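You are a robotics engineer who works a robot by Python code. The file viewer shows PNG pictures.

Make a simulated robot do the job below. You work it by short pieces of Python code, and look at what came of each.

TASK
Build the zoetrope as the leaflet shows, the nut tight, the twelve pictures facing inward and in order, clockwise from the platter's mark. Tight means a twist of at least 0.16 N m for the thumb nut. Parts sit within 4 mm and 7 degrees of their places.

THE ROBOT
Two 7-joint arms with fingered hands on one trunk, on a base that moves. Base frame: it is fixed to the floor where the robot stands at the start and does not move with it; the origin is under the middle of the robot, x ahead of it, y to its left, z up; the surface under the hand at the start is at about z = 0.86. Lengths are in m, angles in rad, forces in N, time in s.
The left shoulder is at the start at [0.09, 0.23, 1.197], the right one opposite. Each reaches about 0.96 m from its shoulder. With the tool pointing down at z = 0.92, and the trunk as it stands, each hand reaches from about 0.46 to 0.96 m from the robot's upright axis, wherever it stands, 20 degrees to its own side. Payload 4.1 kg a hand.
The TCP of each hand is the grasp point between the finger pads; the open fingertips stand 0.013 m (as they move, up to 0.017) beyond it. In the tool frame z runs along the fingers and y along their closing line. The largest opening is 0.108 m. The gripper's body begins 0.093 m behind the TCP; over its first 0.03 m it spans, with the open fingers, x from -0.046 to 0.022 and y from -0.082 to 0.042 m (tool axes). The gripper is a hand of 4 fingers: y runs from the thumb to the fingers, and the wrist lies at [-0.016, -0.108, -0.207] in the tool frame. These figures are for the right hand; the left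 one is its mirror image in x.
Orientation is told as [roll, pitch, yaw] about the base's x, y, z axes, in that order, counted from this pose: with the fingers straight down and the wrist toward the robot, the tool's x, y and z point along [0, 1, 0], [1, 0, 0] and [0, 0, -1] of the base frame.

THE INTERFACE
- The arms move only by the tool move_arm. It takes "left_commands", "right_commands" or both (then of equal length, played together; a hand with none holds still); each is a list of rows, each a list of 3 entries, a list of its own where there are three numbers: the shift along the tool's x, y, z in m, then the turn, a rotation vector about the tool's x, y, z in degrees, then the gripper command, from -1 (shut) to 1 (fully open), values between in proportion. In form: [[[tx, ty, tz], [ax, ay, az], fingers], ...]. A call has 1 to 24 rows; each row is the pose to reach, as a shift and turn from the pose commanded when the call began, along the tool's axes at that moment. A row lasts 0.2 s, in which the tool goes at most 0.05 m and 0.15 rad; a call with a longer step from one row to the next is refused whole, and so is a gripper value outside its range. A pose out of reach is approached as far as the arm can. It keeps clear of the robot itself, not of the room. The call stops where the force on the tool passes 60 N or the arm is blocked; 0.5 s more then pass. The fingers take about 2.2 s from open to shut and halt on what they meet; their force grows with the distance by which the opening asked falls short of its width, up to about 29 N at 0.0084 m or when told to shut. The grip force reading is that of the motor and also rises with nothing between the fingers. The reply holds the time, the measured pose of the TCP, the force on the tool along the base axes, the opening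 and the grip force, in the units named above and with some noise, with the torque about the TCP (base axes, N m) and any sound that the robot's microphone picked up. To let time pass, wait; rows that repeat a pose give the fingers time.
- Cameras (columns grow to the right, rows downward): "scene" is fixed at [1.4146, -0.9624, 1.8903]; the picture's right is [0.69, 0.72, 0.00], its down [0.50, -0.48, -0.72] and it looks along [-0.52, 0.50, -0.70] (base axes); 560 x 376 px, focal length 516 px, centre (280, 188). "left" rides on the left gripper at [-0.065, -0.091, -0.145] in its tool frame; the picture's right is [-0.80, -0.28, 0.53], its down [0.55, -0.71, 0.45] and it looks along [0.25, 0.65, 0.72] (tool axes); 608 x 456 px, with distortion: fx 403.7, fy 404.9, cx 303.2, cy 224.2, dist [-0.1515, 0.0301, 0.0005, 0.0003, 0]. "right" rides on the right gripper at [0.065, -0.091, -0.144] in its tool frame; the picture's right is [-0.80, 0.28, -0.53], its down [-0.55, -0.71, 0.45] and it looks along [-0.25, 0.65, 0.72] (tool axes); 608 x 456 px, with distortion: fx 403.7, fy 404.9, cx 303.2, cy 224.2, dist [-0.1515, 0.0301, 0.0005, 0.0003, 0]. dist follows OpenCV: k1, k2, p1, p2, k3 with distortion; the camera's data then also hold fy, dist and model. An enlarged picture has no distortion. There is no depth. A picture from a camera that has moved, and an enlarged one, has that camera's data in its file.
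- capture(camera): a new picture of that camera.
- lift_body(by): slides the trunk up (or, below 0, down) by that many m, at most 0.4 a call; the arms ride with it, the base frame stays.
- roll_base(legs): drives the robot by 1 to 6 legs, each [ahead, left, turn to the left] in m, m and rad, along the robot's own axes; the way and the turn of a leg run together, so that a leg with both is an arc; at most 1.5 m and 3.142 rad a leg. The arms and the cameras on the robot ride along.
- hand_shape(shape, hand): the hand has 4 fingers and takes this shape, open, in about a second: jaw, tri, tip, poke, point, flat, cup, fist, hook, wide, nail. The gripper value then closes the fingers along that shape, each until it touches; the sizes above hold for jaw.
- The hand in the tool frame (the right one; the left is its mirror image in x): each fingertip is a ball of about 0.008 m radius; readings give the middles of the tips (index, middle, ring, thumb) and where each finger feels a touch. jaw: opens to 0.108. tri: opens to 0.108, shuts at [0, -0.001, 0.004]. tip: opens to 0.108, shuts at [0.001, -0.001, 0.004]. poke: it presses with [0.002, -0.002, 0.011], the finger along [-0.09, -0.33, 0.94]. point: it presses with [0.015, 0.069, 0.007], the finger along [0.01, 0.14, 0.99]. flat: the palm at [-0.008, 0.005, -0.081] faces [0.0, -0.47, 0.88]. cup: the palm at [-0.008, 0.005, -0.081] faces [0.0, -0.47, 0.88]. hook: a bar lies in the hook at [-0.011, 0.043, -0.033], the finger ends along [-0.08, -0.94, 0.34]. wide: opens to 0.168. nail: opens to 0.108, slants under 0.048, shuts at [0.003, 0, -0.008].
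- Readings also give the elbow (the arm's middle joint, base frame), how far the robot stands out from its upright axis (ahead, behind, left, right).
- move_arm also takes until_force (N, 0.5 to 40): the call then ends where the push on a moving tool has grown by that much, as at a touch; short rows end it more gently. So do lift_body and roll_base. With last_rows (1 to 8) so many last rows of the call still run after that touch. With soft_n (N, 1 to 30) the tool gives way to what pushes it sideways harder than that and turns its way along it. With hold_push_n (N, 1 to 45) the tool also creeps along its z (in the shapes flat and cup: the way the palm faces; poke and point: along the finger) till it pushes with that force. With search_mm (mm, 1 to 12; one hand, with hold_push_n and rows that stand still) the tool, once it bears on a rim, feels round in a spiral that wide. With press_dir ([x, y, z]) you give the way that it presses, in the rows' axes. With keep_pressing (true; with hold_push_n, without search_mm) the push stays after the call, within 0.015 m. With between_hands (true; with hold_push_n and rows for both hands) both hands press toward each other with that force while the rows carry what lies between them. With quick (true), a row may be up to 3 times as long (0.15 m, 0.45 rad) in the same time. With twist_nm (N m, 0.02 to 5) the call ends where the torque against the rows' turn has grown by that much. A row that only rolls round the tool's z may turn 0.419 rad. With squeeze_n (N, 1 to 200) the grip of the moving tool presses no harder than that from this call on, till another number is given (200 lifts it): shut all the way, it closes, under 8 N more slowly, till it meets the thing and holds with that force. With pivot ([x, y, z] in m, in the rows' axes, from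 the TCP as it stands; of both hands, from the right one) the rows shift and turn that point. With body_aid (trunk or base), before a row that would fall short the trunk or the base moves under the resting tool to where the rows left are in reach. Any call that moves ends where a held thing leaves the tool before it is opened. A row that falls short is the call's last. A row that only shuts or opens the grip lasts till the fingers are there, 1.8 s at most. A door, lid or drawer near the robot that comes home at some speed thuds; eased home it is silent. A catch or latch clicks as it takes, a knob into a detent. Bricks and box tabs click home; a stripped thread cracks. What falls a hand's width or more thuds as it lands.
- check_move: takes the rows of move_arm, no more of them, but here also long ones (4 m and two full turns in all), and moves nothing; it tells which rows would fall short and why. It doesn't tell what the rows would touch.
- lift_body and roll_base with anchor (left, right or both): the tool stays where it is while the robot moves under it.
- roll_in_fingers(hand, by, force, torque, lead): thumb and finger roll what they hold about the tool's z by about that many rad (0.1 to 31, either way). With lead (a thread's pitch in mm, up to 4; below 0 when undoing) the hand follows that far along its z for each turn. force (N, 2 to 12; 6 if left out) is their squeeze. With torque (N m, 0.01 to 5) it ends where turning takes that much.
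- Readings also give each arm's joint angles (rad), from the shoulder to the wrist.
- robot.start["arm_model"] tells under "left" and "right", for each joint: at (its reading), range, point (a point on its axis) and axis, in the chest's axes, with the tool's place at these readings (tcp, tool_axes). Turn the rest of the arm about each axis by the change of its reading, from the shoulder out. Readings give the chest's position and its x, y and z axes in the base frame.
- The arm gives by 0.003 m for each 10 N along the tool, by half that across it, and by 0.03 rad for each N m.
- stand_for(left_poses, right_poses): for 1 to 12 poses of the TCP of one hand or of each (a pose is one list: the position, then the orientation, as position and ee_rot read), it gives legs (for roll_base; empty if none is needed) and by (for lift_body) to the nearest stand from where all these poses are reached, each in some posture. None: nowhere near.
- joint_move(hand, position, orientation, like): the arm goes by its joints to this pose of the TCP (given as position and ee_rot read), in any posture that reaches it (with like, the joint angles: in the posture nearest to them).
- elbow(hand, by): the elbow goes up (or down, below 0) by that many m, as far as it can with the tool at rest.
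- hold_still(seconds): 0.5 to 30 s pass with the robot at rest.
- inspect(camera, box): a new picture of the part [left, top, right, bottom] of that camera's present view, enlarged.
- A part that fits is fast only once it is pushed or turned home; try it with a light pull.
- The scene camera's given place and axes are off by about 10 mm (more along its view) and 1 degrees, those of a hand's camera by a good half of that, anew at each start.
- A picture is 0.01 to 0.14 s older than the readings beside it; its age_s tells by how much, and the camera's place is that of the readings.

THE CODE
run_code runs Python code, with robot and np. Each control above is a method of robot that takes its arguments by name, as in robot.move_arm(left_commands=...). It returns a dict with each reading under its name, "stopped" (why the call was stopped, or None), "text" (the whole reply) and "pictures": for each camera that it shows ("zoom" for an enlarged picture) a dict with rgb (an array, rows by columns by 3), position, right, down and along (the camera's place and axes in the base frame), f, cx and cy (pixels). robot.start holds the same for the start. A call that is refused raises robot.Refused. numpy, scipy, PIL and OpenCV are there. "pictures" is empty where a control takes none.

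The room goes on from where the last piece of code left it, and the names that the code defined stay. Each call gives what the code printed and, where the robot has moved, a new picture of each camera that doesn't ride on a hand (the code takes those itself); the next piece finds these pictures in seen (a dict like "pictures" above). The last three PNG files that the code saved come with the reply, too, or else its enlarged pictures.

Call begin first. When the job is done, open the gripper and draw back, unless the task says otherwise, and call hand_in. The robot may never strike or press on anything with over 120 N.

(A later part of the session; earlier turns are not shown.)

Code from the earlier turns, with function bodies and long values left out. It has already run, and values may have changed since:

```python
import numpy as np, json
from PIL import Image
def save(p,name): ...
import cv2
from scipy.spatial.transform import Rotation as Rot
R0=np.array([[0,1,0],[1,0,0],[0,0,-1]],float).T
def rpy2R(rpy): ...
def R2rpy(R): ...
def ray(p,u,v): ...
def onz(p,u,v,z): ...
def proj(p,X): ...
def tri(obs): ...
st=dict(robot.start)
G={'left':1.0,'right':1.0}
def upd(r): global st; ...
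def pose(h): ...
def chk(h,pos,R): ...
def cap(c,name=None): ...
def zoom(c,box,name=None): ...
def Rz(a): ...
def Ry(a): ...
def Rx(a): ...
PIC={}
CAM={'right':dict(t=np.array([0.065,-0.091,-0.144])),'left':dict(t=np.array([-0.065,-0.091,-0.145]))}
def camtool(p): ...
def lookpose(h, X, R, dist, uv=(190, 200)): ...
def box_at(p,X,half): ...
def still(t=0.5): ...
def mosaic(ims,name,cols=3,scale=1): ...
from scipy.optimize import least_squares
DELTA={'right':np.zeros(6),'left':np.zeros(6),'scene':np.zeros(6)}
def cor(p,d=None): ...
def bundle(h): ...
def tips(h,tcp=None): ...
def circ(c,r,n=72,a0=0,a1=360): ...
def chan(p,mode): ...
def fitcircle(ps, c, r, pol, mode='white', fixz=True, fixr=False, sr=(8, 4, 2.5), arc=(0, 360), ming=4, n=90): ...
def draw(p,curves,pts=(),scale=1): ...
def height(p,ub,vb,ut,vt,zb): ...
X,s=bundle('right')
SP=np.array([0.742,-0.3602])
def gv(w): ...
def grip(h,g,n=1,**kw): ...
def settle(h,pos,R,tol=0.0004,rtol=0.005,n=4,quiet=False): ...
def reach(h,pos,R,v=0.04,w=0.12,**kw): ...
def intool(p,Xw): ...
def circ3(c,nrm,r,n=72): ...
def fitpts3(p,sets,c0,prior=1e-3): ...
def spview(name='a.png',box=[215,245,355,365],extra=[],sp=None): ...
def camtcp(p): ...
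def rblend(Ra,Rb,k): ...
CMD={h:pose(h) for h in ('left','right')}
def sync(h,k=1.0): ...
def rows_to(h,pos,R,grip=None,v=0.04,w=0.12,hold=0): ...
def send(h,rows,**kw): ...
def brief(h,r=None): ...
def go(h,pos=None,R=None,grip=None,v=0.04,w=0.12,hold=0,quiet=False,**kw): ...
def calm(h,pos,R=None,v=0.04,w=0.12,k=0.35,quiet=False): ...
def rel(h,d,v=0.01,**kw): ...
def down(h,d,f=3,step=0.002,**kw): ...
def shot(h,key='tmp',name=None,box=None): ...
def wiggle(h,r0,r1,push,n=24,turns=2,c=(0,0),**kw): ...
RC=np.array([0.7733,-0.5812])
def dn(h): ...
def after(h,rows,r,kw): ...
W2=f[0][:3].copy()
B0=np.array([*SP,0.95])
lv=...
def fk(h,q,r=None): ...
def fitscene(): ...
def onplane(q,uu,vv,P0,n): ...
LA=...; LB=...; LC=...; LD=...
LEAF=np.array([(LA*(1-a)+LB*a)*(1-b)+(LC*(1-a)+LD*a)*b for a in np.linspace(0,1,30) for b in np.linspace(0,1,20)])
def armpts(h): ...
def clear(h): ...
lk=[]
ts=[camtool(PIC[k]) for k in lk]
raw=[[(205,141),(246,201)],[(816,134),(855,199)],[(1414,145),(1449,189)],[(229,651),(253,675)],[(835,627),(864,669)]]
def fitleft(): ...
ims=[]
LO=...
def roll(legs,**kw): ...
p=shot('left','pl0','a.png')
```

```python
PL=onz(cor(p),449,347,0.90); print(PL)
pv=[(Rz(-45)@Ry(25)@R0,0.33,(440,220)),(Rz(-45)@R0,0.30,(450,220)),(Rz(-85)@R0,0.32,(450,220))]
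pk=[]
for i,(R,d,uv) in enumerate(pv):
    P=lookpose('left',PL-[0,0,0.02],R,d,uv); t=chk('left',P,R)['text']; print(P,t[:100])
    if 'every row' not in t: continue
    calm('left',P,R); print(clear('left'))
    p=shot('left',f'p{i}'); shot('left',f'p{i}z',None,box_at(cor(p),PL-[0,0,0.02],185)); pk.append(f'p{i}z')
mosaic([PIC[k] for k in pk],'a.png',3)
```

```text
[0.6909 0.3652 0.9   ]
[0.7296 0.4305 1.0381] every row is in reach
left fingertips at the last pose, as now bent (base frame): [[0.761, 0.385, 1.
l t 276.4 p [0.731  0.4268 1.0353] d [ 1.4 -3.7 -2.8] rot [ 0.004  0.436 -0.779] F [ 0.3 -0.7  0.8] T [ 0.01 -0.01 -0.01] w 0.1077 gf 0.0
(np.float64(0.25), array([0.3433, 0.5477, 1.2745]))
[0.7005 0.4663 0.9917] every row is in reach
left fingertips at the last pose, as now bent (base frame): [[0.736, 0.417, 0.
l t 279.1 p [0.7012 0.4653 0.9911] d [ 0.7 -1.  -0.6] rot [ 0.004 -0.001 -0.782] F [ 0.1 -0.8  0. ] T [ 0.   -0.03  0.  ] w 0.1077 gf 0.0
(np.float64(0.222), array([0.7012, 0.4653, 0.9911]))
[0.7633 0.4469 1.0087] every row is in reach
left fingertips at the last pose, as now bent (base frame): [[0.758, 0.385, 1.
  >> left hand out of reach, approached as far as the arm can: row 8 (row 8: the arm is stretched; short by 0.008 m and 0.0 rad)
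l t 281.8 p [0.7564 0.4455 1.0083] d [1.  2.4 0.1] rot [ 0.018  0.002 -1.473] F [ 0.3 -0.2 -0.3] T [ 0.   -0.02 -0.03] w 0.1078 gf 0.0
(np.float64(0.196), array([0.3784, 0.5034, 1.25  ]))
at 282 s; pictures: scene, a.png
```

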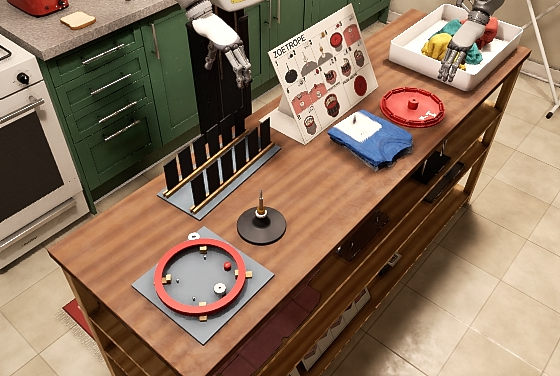

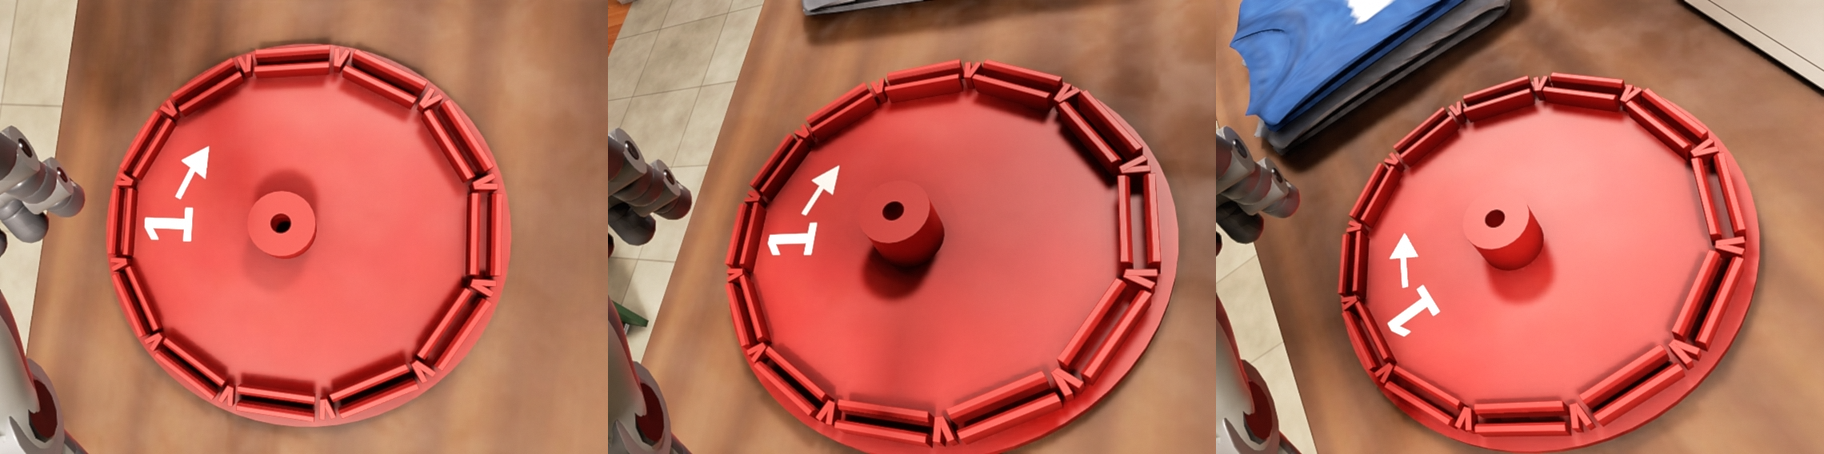

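```python
HB,e=tri([(cor(PIC[k]),u,v) for k,u,v in [('p0z',280.5,223.5),('p1z',892-608,210.5),('p2z',1494.5-1216,218)]]); print(HB,e)
for k in pk: print(fitcircle([PIC[k]],HB,0.005,-1,'R',sr=(5,3)),fitcircle([PIC[k]],HB,0.0175,0,'R',sr=(6,3),ming=1.5))
print(fitcircle([PIC[k] for k in pk],HB-[0,0,0.035],0.108,1,'red',fixz=False,sr=(15,8,4,2)))
p=PIC['p2']
z1=shot('left','sl1',None,[470,130,608,240]); z2=shot('left','sl2',None,[410,280,560,390])
mosaic([cv2.resize(z['rgb'],None,fx=1.5,fy=1.5,interpolation=cv2.INTER_CUBIC) for z in (z1,z2)],'a.png',2)
```

```text
[0.6945 0.3654 0.8959] [array([ 0.3, -0. ]), array([0.3, 1.4]), array([-1.1, -0.8])]
(array([0.6948, 0.3651, 0.8959, 0.0051]), (90, 0.05)) (array([0.6948, 0.3651, 0.8959, 0.017 ]), (90, 0.071))
(array([0.6945, 0.3646, 0.8959, 0.0051]), (90, 0.018)) (array([0.6945, 0.3647, 0.8959, 0.0171]), (79, 0.063))
(array([0.6943, 0.3662, 0.8959, 0.0051]), (90, 0.053)) (array([0.6943, 0.3663, 0.8959, 0.017 ]), (59, 0.08))
(array([0.6955, 0.3646, 0.8631, 0.1097]), (167, 0.157))
at 282 s; pictures: a.png
```

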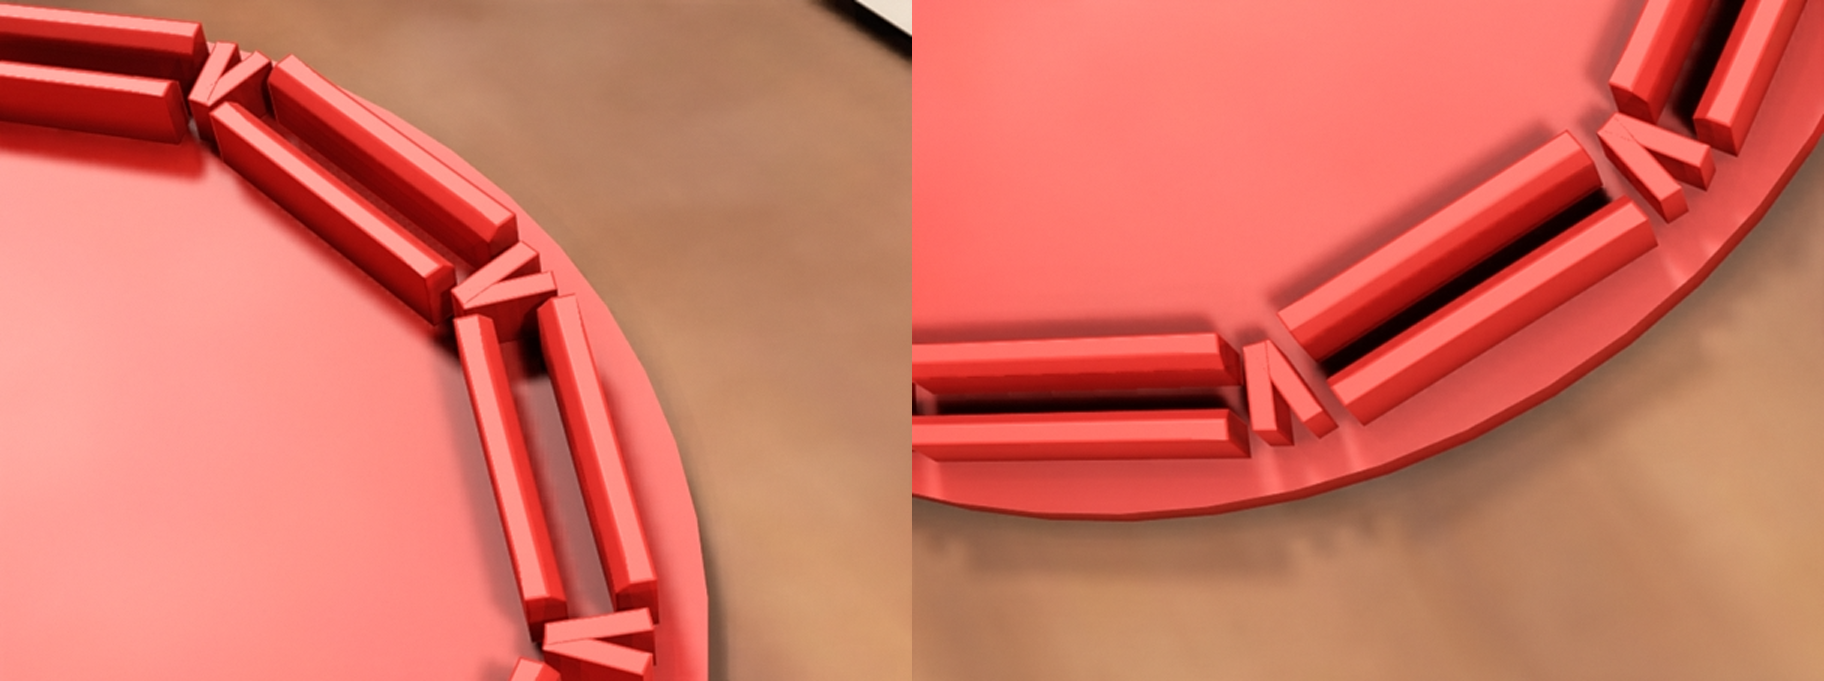

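```python
Rp=Rz(-30)@R0
go('left',[0.70,0.39,1.0],Rp)
r=upd(robot.hand_shape(shape='tri',hand='left')); G['left']=1
r=grip('left',gv(0.052),2); print(r['left_fingertips'])
calm('left',[HB[0],HB[1],0.93],Rp,v=0.02); print(clear('left'))
p=shot('left'); z=shot('left','tmp',None,box_at(cor(p),HB+[0,0,0.01],100))
f=fitcircle([z],HB,0.0051,-1,'R',sr=(10,5,3),ming=2); print(f)
Image.fromarray(draw(z,[circ(f[0][:3],0.0051),circ(f[0][:3],0.017)],tips('left'))).save('a.png')
```

```text
l t 283.9 p [0.704  0.3945 1.0017] d [4.  4.5 1.7] rot [-0.012  0.014 -0.538] F [ 0.5 -0.2  0.3] T [0.   0.02 0.02] w 0.1078 gf 0.1
[[-0.0089, 0.033, 0.0046], [0.0098, 0.033, 0.0038], [0.0267, -0.0084, -0.0592], [0.003, -0.0342, 0.0033]]
l t 288.6 p [0.6982 0.3685 0.9323] d [3.7 3.1 2.3] rot [-0.014  0.015 -0.539] F [-0.6 -1.1  0.4] T [ 0.01 -0.02  0.04] w 0.0506 gf 0.0
(np.float64(0.169), array([0.6982, 0.3685, 0.9323]))
(array([0.6923, 0.3657, 0.8959, 0.0052]), (90, 0.024))
at 289 s; pictures: scene, a.png
```

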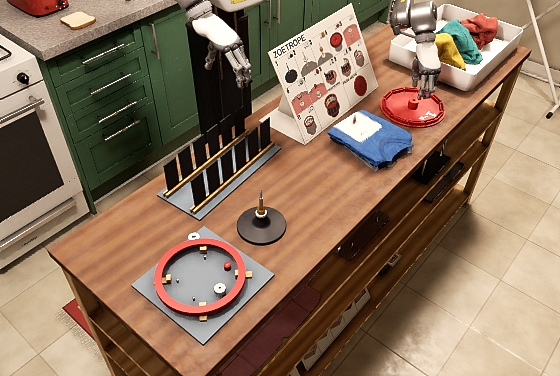

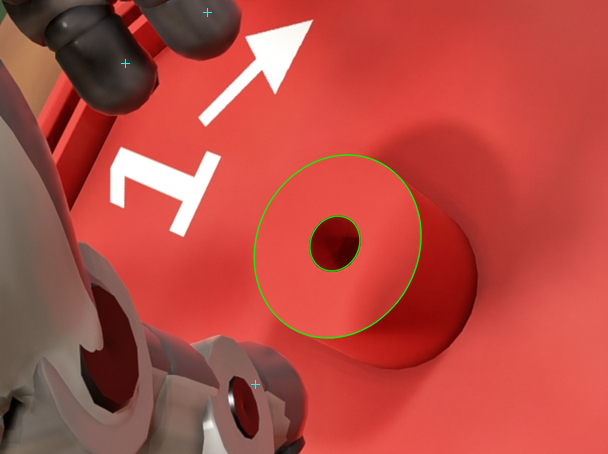

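```python
def resync(h,z):
    Pc,Rc=z['ctcp']; Pm,Rm=pose(h); CMD[h]=((Pc+Pm)/2,rblend(Rc,Rm,0.5))
print(z['ctcp'][0],pose('left')[0]); resync('left',z)
calm('left',[0.6940,0.3655,0.912],Rp,v=0.01)
z=shot('left','tmp',None,[230,230,430,390])
f=fitcircle([z],HB,0.0051,-1,'R',sr=(10,5,3),ming=2); print(f,z['ctcp'][1].T@(f[0][:3]-z['ctcp'][0]))
r=down('left',0.024,3,0.003)
if not r['stopped']:
    r=send('left',[[[0,0,0],[0,0,0],-1]]*3,squeeze_n=25); brief('left'); print(r['left_fingertips'],r.get('left_touch'))
    F0=np.array(still(1)['left_contact_force'])
    rel('left',[0,0,0.04],v=0.006,hold=2); r=still(1); brief('left'); print(r['left_fingertips'],r.get('left_touch'))
    z=shot('left','plheld','a.png',[200,130,608,456])
    zoom('scene',[365,60,465,135],'b.png')
```

```text
[0.6973 0.3695 0.9331] [0.6982 0.3685 0.9323]
l t 290.2 p [0.6953 0.3642 0.9125] d [ 1.3 -1.3  0.5] rot [-0.002 -0.001 -0.523] F [ 0.3  0.9 -0.1] T [0.   0.01 0.  ] w 0.0506 gf 0.0
(array([0.6926, 0.3659, 0.8959, 0.0052]), (90, 0.014)) [-0.0001 -0.0027  0.0166]
l t 292.7 p [0.6943 0.3668 0.8879] d [-0.2  1.8 -0.3] rot [ 0.    -0.001 -0.523] F [-1.2  0.  -0.4] T [-0.01 -0.03  0.  ] w 0.0506 gf 0.0
l t 294.6 p [0.6945 0.3669 0.8874] d [ 0.   1.9 -0.8] rot [ 0.    -0.001 -0.522] F [ 0.4 -0.2  0.5] T [ 0.   -0.03  0.06] w 0.0241 gf 24.7
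[[-0.0101, 0.0191, 0.0039], [0.0096, 0.0192, 0.0038], [0.0272, -0.0066, -0.0648], [0.0008, -0.0224, 0.0036]] [[-0.0082, 0.0147, 0.0038], [0.0082, 0.0144, 0.0041], None, [0.0009, -0.0162, 0.0022]]
l t 297.9 p [0.6958 0.3649 0.927 ] d [ 1.3 -0.1 -1.2] rot [ 0.     0.001 -0.523] F [ 0.1  0.3 -1.1] T [ 0.01 -0.04  0.  ] w 0.0241 gf 24.8
l t 298.9 p [0.6958 0.3649 0.9269] d [ 1.3 -0.1 -1.3] rot [-0.002  0.001 -0.523] F [-0.5  0.4 -2. ] T [-0.02  0.04  0.01] w 0.0241 gf 24.9
[[-0.0096, 0.0178, 0.0037], [0.0096, 0.0192, 0.0038], [0.0277, -0.0053, -0.0716], [0.0008, -0.0224, 0.0036]] [[-0.0082, 0.0142, 0.0044], [0.0078, 0.0135, 0.0039], None, [0.0009, -0.0157, 0.0026]]
at 299 s; pictures: scene, a.png, b.png
```

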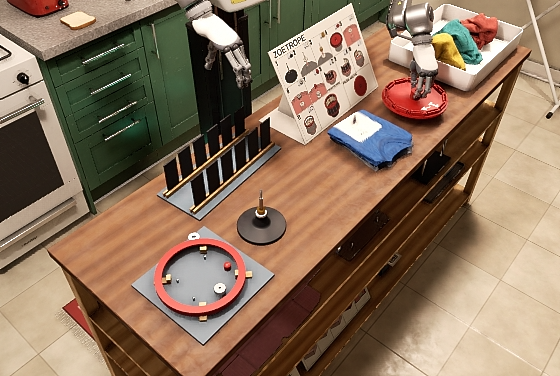

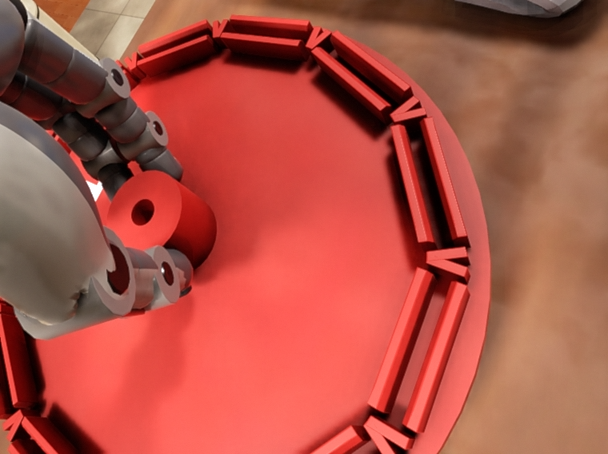

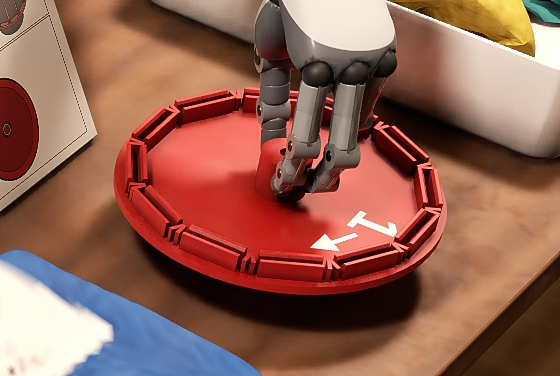

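```python
go('left',[0.70,0.37,1.22],Rp,v=0.02,hold=2); print(clear('left'),st['left_elbow'])
roll([[0.06,-0.72,0.0]]); print(clear('left'),st['left_elbow']); brief('left'); brief('right')
p=shot('left','tmp','a.png')
```

```text
l t 303.5 p [0.6995 0.3704 1.2176] d [-0.5  0.4 -2.4] rot [ 0.     0.001 -0.523] F [ 0.   0.7 -2.1] T [ 0.   -0.01  0.  ] w 0.0236 gf 24.9
(np.float64(0.312), array([0.6995, 0.3704, 1.2176])) [0.368, 0.6625, 1.3452]
None [0.0226, -0.4761, 0.015]
(np.float64(0.224), array([ 0.3928, -0.0463,  1.3409])) [0.4303, -0.0417, 1.3432]
l t 308.6 p [ 0.7599 -0.3179  1.2155] d [0. 0. 0.] rot [-0.001  0.001 -0.501] F [-0.4 -0.2 -2.1] T [-0.02  0.    0.  ] w 0.0236 gf 25.0
r t 308.6 p [ 0.5827 -0.9498  1.1736] d [0. 0. 0.] rot [ 0.    -0.003  0.195] F [-0.4 -0.5  0. ] T [0.04 0.01 0.01] w 0.1061 gf 0.0
at 309 s; pictures: scene, a.png
```

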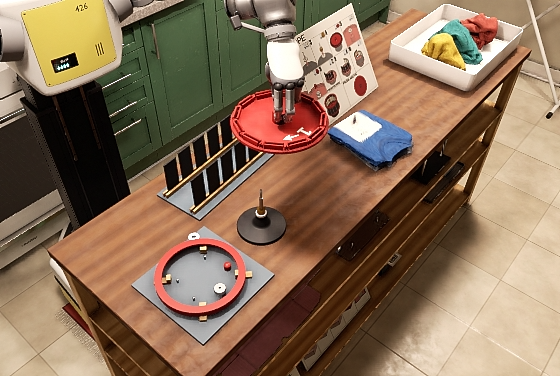

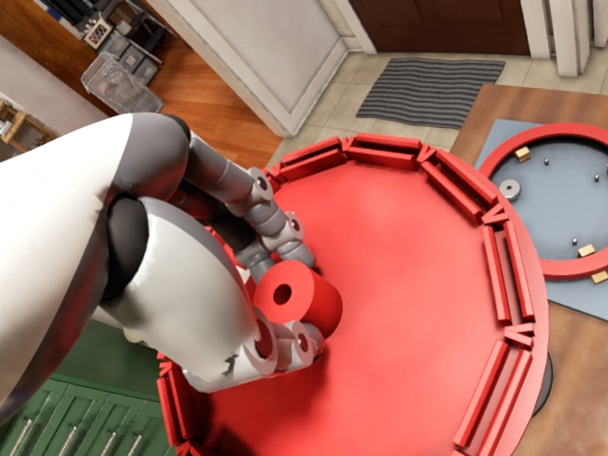

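```python
roll([[0.01,-0.17,0.0]])
calm('left',[*SP,1.10],Rp,v=0.02); print(clear('left'),st['left_elbow'])
z=shot('left','plheld',None,[200,100,608,456]); Pc,Rc=z['ctcp']
f=fitcircle([z],Pc+Rc@[0,-0.001,-0.008],0.0051,-1,'R',sr=(10,5,3),ming=2); print(f,Rc.T@(f[0][:3]-Pc))
f1=fitcircle([z],f[0][:3],0.017,0,'R',sr=(5,3),ming=1,fixz=False,fixr=True); print(f1,Rc.T@(f1[0][:3]-Pc))
f2=fitcircle([z],f[0][:3]-[0,0,0.032],0.109,1,'red',sr=(15,8,4),ming=3); print(f2,Rc.T@(f2[0][:3]-Pc))
Image.fromarray(draw(z,[circ(f[0][:3],0.0051),circ(f[0][:3],0.017),circ(f[0][:3]-[0,0,0.032],0.109,200)],[],2)).save('a.png')
zs=zoom('scene',[205,130,325,250]); Image.fromarray(draw(zs,[circ([*SP,0.869],0.0647),circ(f[0][:3]-[0,0,0.032],0.109,200)],[[*SP,0.9952]],2)).save('b.png')
```

```text
None [0.0346, -0.6413, 0.017]
l t 314.7 p [ 0.7429 -0.3601  1.0995] d [ 0.9  0.1 -0.5] rot [ 0.004  0.002 -0.523] F [ 0.  -0.3 -2.4] T [ 0.   -0.03 -0.02] w 0.0232 gf 24.7
(np.float64(0.196), array([ 0.3892, -0.1308,  1.2971])) [0.3649, -0.1099, 1.2973]
(array([ 0.7437, -0.3601,  1.1086,  0.0051]), (90, 0.102)) [ 0.0009 -0.001  -0.008 ]
(array([ 0.7438, -0.3601,  1.1085,  0.017 ]), (74, 0.1)) [ 0.0009 -0.0009 -0.0079]
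(array([ 0.7483, -0.358 ,  1.0766,  0.1136]), (42, 0.261)) [0.005 0.002 0.024]
at 315 s; pictures: scene, a.png, b.png
```

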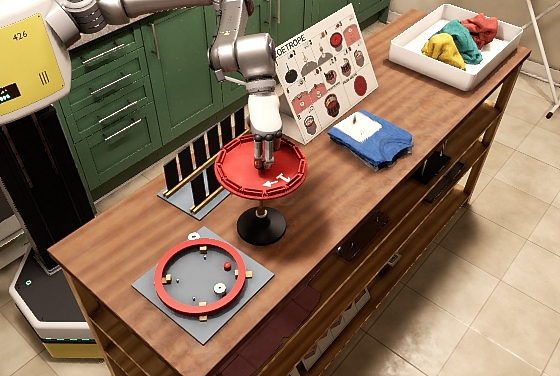

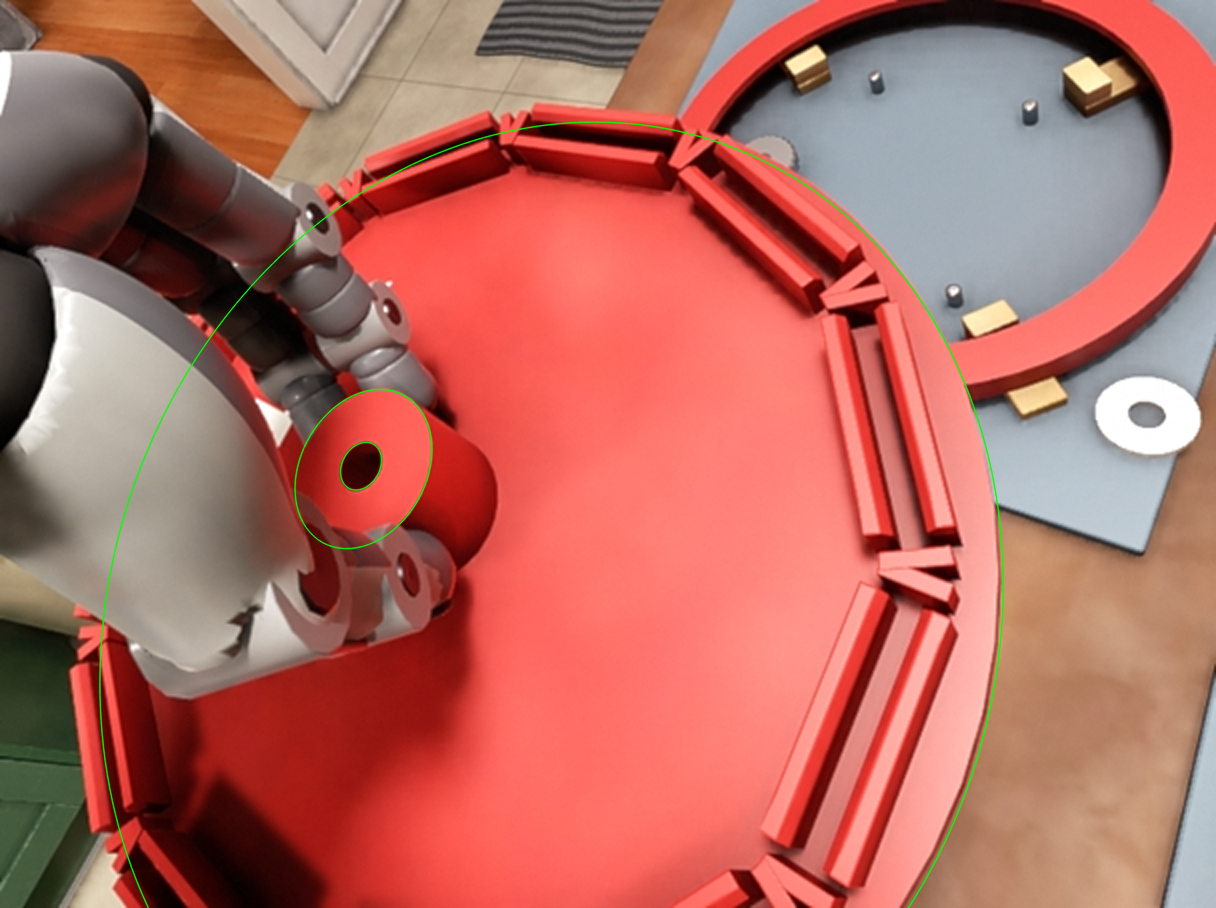

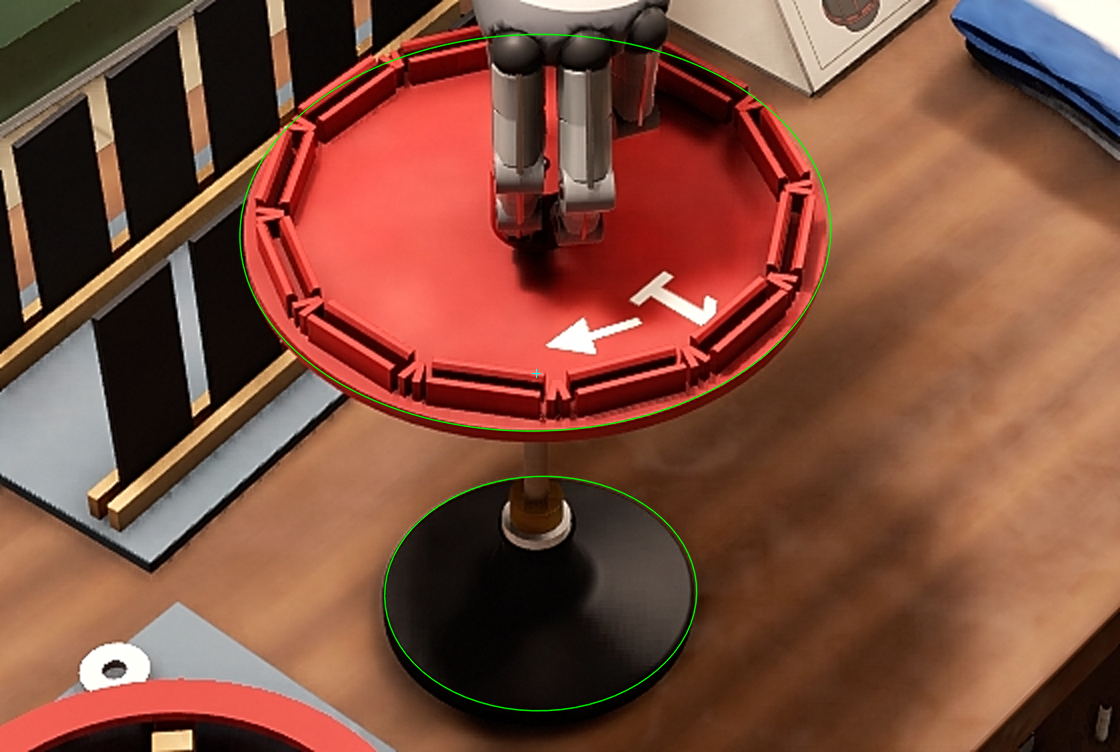

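```python
print(fitcircle([z],W2,0.014,1,'white',sr=(10,5,3)),W2)
off=Rp@np.array([0.0005,-0.001,0])
calm('left',[SP[0]-off[0],SP[1]-off[1],1.032],Rp,v=0.015); print(clear('left'))
r=down('left',0.024,3,0.0015); print(clear('left'))
```

```text
(array([ 0.6605, -0.519 ,  0.8743,  0.0143]), (90, 0.101)) [ 0.6594 -0.518   0.8743]
l t 316.9 p [ 0.7413 -0.361   1.0327] d [-1.3  0.1  0.7] rot [ 0.004  0.002 -0.523] F [ 0.  -1.1 -1.6] T [-0.02  0.02  0.01] w 0.0226 gf 24.7
(np.float64(0.166), array([ 0.4074, -0.1381,  1.2634]))
l t 320.8 p [ 0.7407 -0.3629  1.0091] d [-1.5 -1.8  0.9] rot [ 0.004  0.002 -0.523] F [ 0.1  0.1 -2.1] T [ 0.    0.03 -0.04] w 0.0225 gf 25.6
(np.float64(0.155), array([ 0.4172, -0.1452,  1.2474]))
at 321 s; pictures: scene
```

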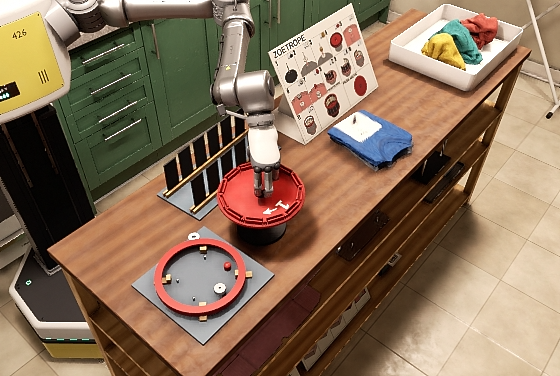

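```python
r=down('left',0.024,3,0.001); 
z=shot('left','tmp','a.png',[230,235,360,335])
```

```text
>> stopped in row 17 (left hand): the force on the tool changed by as much as was asked; the commanded pose now lies on the row's line, as far along as the tool got
l t 324.6 p [ 0.7426 -0.3633  0.9955] d [ 0.4 -2.2  0. ] rot [ 0.004  0.004 -0.523] F [-0.3  1.1 -1.5] T [ 0.04 -0.02 -0.01] w 0.0229 gf 24.9
at 325 s; pictures: scene, a.png
```

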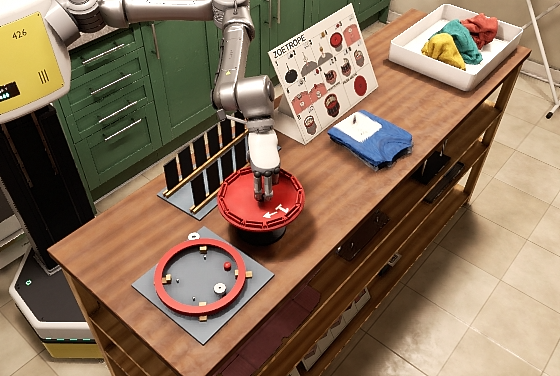

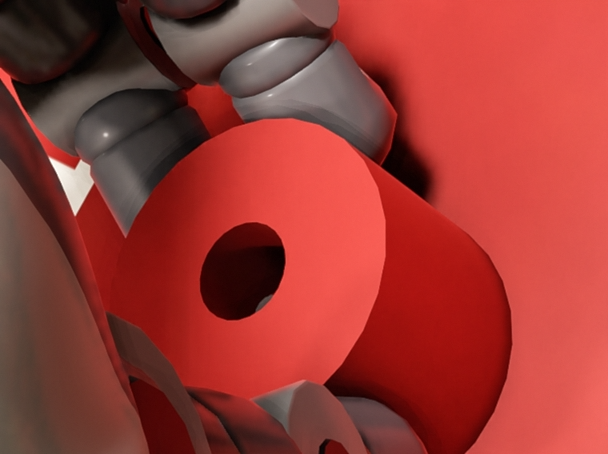

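```python
r=wiggle('left',0.0005,0.0015,3,c=(0,0.001)); print(clear('left'))
z=shot('left','tmp','a.png',[230,235,360,335])
```

```text
l t 329.9 p [ 0.7418 -0.363   0.9936] d [-0.4 -2.9 -0. ] rot [ 0.005  0.004 -0.523] F [-0.3  0.4 -0.3] T [-0.01  0.02  0.  ] w 0.0229 gf 25.0
(np.float64(0.146), array([ 0.4186, -0.1456,  1.2366]))
at 330 s; pictures: scene, a.png
```

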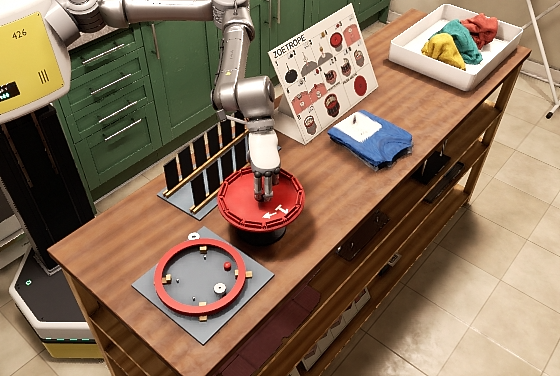

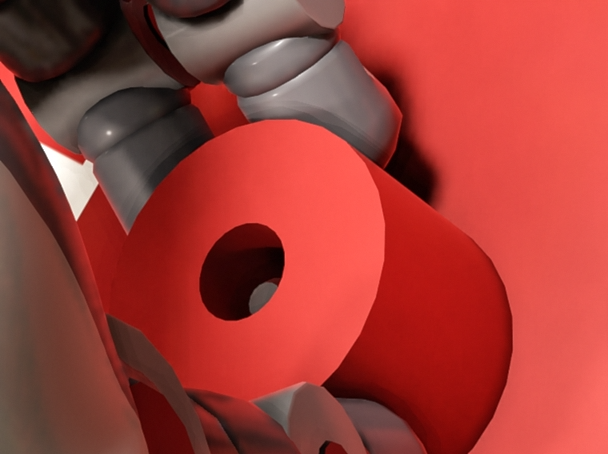

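```python
q=cor(z); Pc,Rc=z['ctcp']; print(Pc)
zt=0.9952+0.0065
print(onz(q,242,271.5,zt),onz(q,267,299,0.9952), onz(q,267,299,0.9962))
r=go('left',None,None,hold=3,hold_push_n=5,search_mm=3)
z=shot('left','tmp','a.png',[230,235,360,335])
```

```text
[ 0.7427 -0.3631  0.9949]
[ 0.7428 -0.361   1.0017] [ 0.7434 -0.3597  0.9952] [ 0.7425 -0.3598  0.9962]
  >> the left tool went since the first touch: [-0.0004, 0.0008, -0.0387] | stopped in row 4 (left hand): it sank and bears again, or is held from two sides; the commanded pose is now the measured one
l t 336.1 p [ 0.7431 -0.3631  0.955 ] d [0. 0. 0.] rot [-0.007 -0.025 -0.529] F [-0.9  0.  -0.6] T [ 0.03  0.03 -0.02] w 0.0229 gf 24.9
at 336 s; pictures: scene, a.png
```

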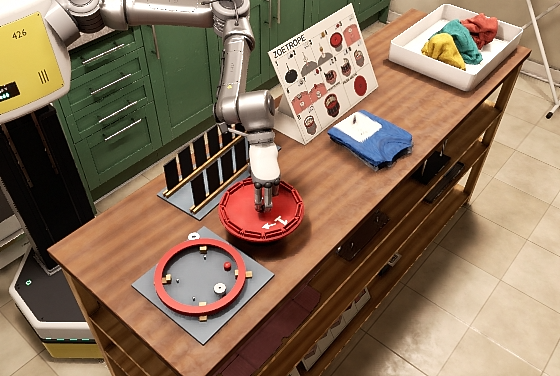

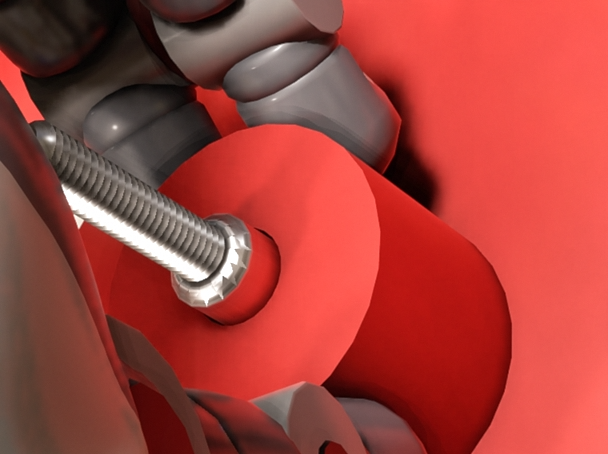

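```python
r=grip('left',gv(0.055),3); brief('left')
rel('left',[0,0,0.09],v=0.015,hold=2)
P=lookpose('left',[*SP,0.94],Rz(-45)@Ry(20)@R0,0.33,(450,230))
calm('left',P,Rz(-45)@Ry(20)@R0); print(clear('left'))
p=shot('left','plA','a.png')
go('left',[0.6,-0.2,1.28],Rz(-20)@R0)
roll([[-0.01,0.24,0.0]]); print(clear('left'))
```

```text
l t 338.8 p [ 0.7407 -0.3606  0.9538] d [-2.4  2.5 -1.2] rot [-0.006 -0.028 -0.529] F [0.4 0.6 0.1] T [ 0.04 -0.01  0.  ] w 0.0545 gf 0.1
l t 340.8 p [ 0.7422 -0.3602  1.0446] d [-0.9  2.9 -0.4] rot [-0.006 -0.027 -0.528] F [ 1.4  0.3 -0.1] T [ 0.03 -0.01 -0.02] w 0.0549 gf 0.0
l t 342.9 p [ 0.7769 -0.29    1.0972] d [-2.7  1.1 -0.6] rot [ 0.002  0.347 -0.787] F [0.3 0.1 0.8] T [0.   0.01 0.02] w 0.0549 gf 0.1
(np.float64(0.226), array([ 0.4324, -0.1893,  1.3054]))
l t 345.4 p [ 0.5995 -0.1975  1.2791] d [-0.5  2.5 -0.9] rot [ 0.001  0.002 -0.347] F [ 0.  0. -1.] T [0.04 0.03 0.02] w 0.0549 gf 0.0
None [0.0214, -0.4031, 0.025]
(np.float64(0.22), array([0.5857, 0.0436, 1.2776]))
at 348 s; pictures: scene, a.png
```

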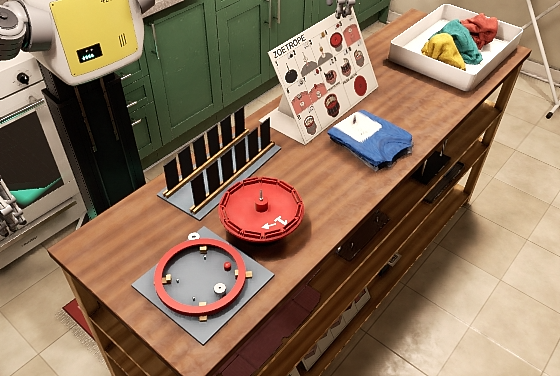

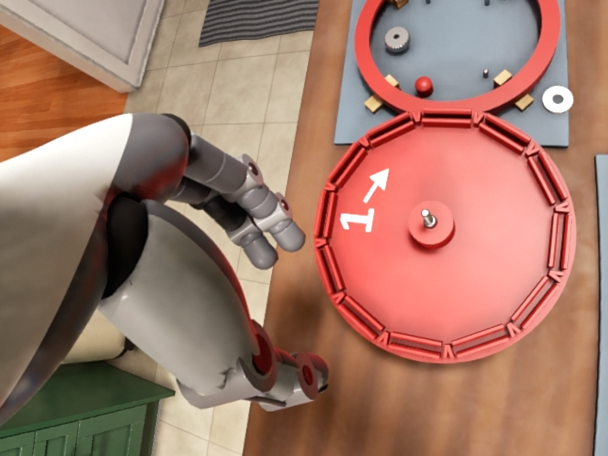

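```python
r=upd(robot.lift_body(by=-0.06)); still(); sync('left'); sync('right'); print(clear('left'))
Rn=Rz(80)@R0
print(chk('right',[W2[0],W2[1],0.869],Rn)['text'][:200])
go('right',[0.63,-0.58,1.06],Rz(50)@R0)
r=upd(robot.hand_shape(shape='nail',hand='right')); G['right']=1
r=grip('right',gv(0.038),3,squeeze_n=200)
calm('right',[W2[0],W2[1]-0.01,1.0],Rn)
calm('right',[W2[0],W2[1],0.915],Rn,v=0.015,k=0.5); print(st['right_fingertips'])
z=shot('right','tmp',None,[170,220,410,420]); Pc,Rc=z['ctcp']
f=fitcircle([z],W2,0.014,1,'white',sr=(12,6,3),ming=2); print(f,f[0][:3]-Pc)
Image.fromarray(draw(z,[circ(f[0][:3],0.014)],tips('right',z['ctcp']),1)).save('a.png')
zoom('scene',[140,160,310,290],'b.png')
```

```text
(np.float64(0.183), array([0.5859, 0.044 , 1.2177]))
every row is in reach
right fingertips at the last pose, as now bent (base frame): [[0.66, -0.457, 0.864], [0.679, -0.458, 0.864], [0.695, -0.461, 0.868], [0.654, -0.579, 0.866]]
r t 352.2 p [ 0.6311 -0.5783  1.0625] d [1.1 1.7 2.5] rot [0.003 0.002 0.871] F [-0.5  0.2  0.7] T [ 0.01 -0.04 -0.02] w 0.1061 gf 0.0
r t 358.7 p [ 0.6584 -0.5258  0.9991] d [-1.   2.2 -0.9] rot [0.002 0.002 1.398] F [ 0.5  0.  -0.8] T [-0.01 -0.02  0.  ] w 0.0381 gf 0.1
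r t 360.9 p [ 0.6585 -0.5187  0.9131] d [-0.9 -0.7 -1.9] rot [0.002 0.002 1.396] F [ 0.6  0.5 -0.3] T [0.   0.   0.02] w 0.0381 gf 0.1
[[0.0011, 0.0265, -0.0075], [-0.0099, -0.0038, -0.0495], [-0.0268, -0.0084, -0.06], [-0.0008, -0.0278, -0.0087]]
(array([ 0.6588, -0.5176,  0.8743,  0.014 ]), (86, 0.05)) [ 0.0001  0.0002 -0.0394]
at 361 s; pictures: scene, a.png, b.png
```

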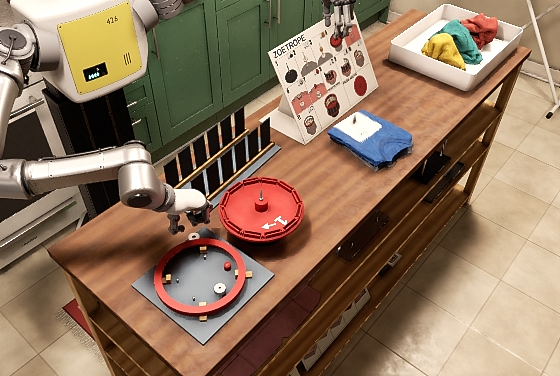

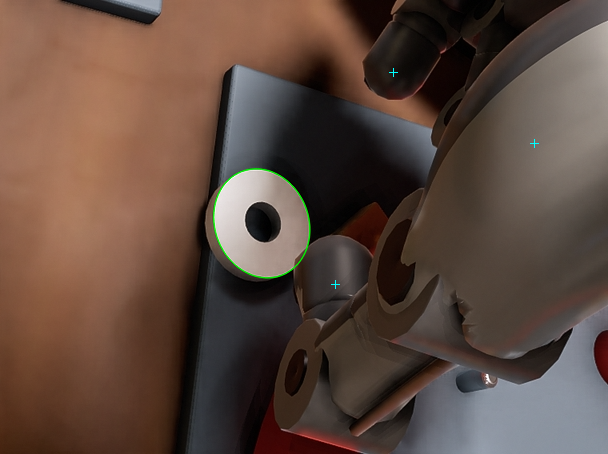

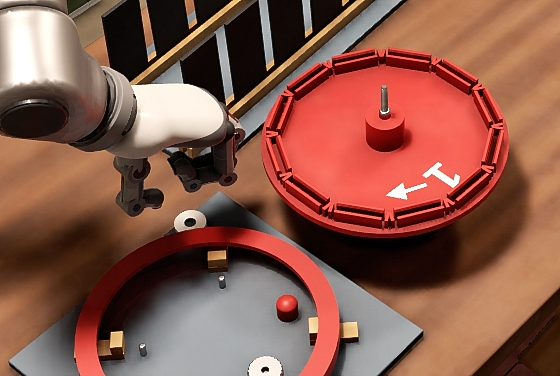

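```python
rel('right',[0.0003,0,0],quiet=True)
r=down('right',0.034,3,0.003)
if not r['stopped']:
    r=down('right',0.014,2.5,0.001); print(r.get('right_touch'))
z0=shot('right','tmp',None,[230,230,390,360])
if CMD['right'][0][2]<0.871:
    r=send('right',[[[0,0,0],[0,0,0],-1]]*3,squeeze_n=4,hold_push_n=2.5); brief('right'); print(r['right_fingertips'],r.get('right_touch'))
    z1=shot('right','tmp',None,[230,230,390,360])
    r=rel('right',[0,0,0.02],v=0.004,hold=2); print(r['right_fingertips'],r.get('right_touch')); still(2); brief('right')
    z2=shot('right','held',None,[230,230,390,360])
    mosaic([z0,z1,z2],'a.png',3)
```

```text
r t 364.6 p [ 0.6576 -0.5167  0.8823] d [-1.7  1.6  2.2] rot [0.002 0.002 1.398] F [-0.5 -0.3  0.7] T [ 0.   -0.03 -0.04] w 0.0381 gf 0.1
  >> stopped in row 14 (right hand): the force on the tool changed by as much as was asked; the commanded pose now lies on the row's line, as far along as the tool got
r t 368.2 p [ 0.6592 -0.5181  0.8686] d [-0.1  0.2  0. ] rot [0.002 0.002 1.398] F [-0.4 -0.2  1.6] T [0.04 0.   0.02] w 0.0383 gf 0.0
[[0.0042, 0.024, 0.0011], None, None, [0.004, -0.0235, 0.0008]]
r t 369.9 p [ 0.6591 -0.518   0.869 ] d [-0.2  0.3 -0. ] rot [0.002 0.002 1.396] F [-0.7  1.3  1.3] T [-0.01 -0.02 -0.01] w 0.0206 gf 3.9
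[[0.0029, 0.018, -0.008], [-0.0104, -0.0034, -0.059], [-0.027, -0.0068, -0.0663], [0.0013, -0.0181, -0.0089]] [[0.0005, 0.0133, -0.0032], None, None, [-0.0019, -0.0121, -0.0029]]
r t 371.4 p [ 0.6587 -0.5181  0.8891] d [-0.6  0.2  0.1] rot [0.002 0.002 1.398] F [ 0.  -0.4 -0.9] T [-0.04 -0.02  0.  ] w 0.0201 gf 4.1
[[0.0029, 0.018, -0.008], [-0.0096, -0.0031, -0.0604], [-0.0269, -0.0061, -0.067], [0.0013, -0.0181, -0.0089]] [[-0.004, 0.0142, -0.0002], None, None, [-0.0036, -0.0117, -0.0008]]
r t 373.4 p [ 0.6588 -0.518   0.8891] d [-0.5  0.3  0.1] rot [0.002 0.002 1.398] F [ 0.4 -0.1 -1. ] T [ 0.01 -0.04 -0.01] w 0.0201 gf 3.9
at 373 s; pictures: scene, a.png
```

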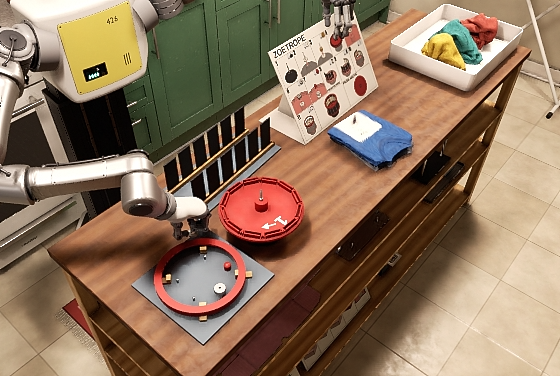

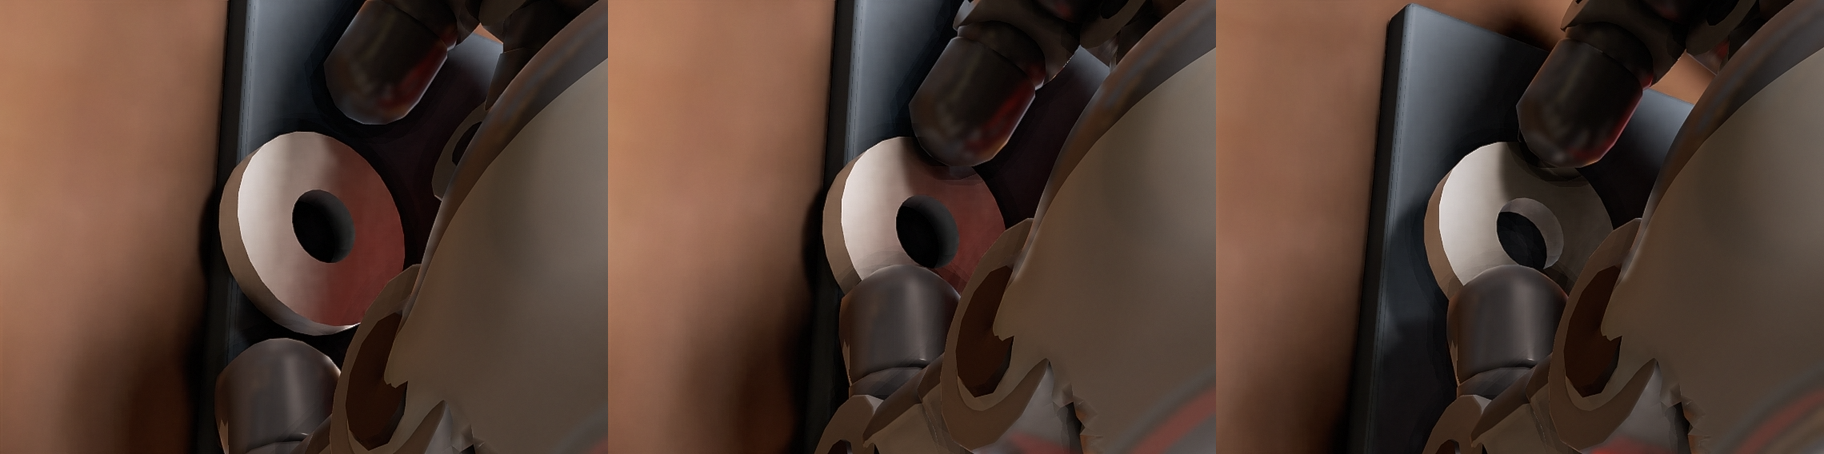

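```python
go('right',[0.659,-0.518,0.98],Rn,v=0.012,quiet=True)
Rn2=Rz(45)@R0
go('right',[*SP,1.02],Rn2,v=0.012,w=0.05,hold=2); still(); sync('right',0.4)
z=shot('right','held',None,[235,245,355,355]); print(st['right_fingertips'],st.get('right_touch'))
Image.fromarray(draw(z,[circ([*SP,0.9952],0.002),circ([*SP,0.9662],0.005)],[],2)).save('a.png')
```

```text
r t 379.4 p [ 0.7418 -0.3601  1.019 ] d [-0.2  0.1 -1. ] rot [ 0.002 -0.003  0.785] F [-0.9  0.5  0. ] T [-0.02 -0.01 -0.03] w 0.0201 gf 4.4
[[0.0029, 0.018, -0.008], [-0.0096, -0.0031, -0.0604], [-0.0269, -0.0061, -0.067], [0.0013, -0.0181, -0.0089]] [[-0.0032, 0.0137, -0.001], None, None, [-0.0038, -0.0115, -0.0019]]
at 380 s; pictures: scene, a.png
```

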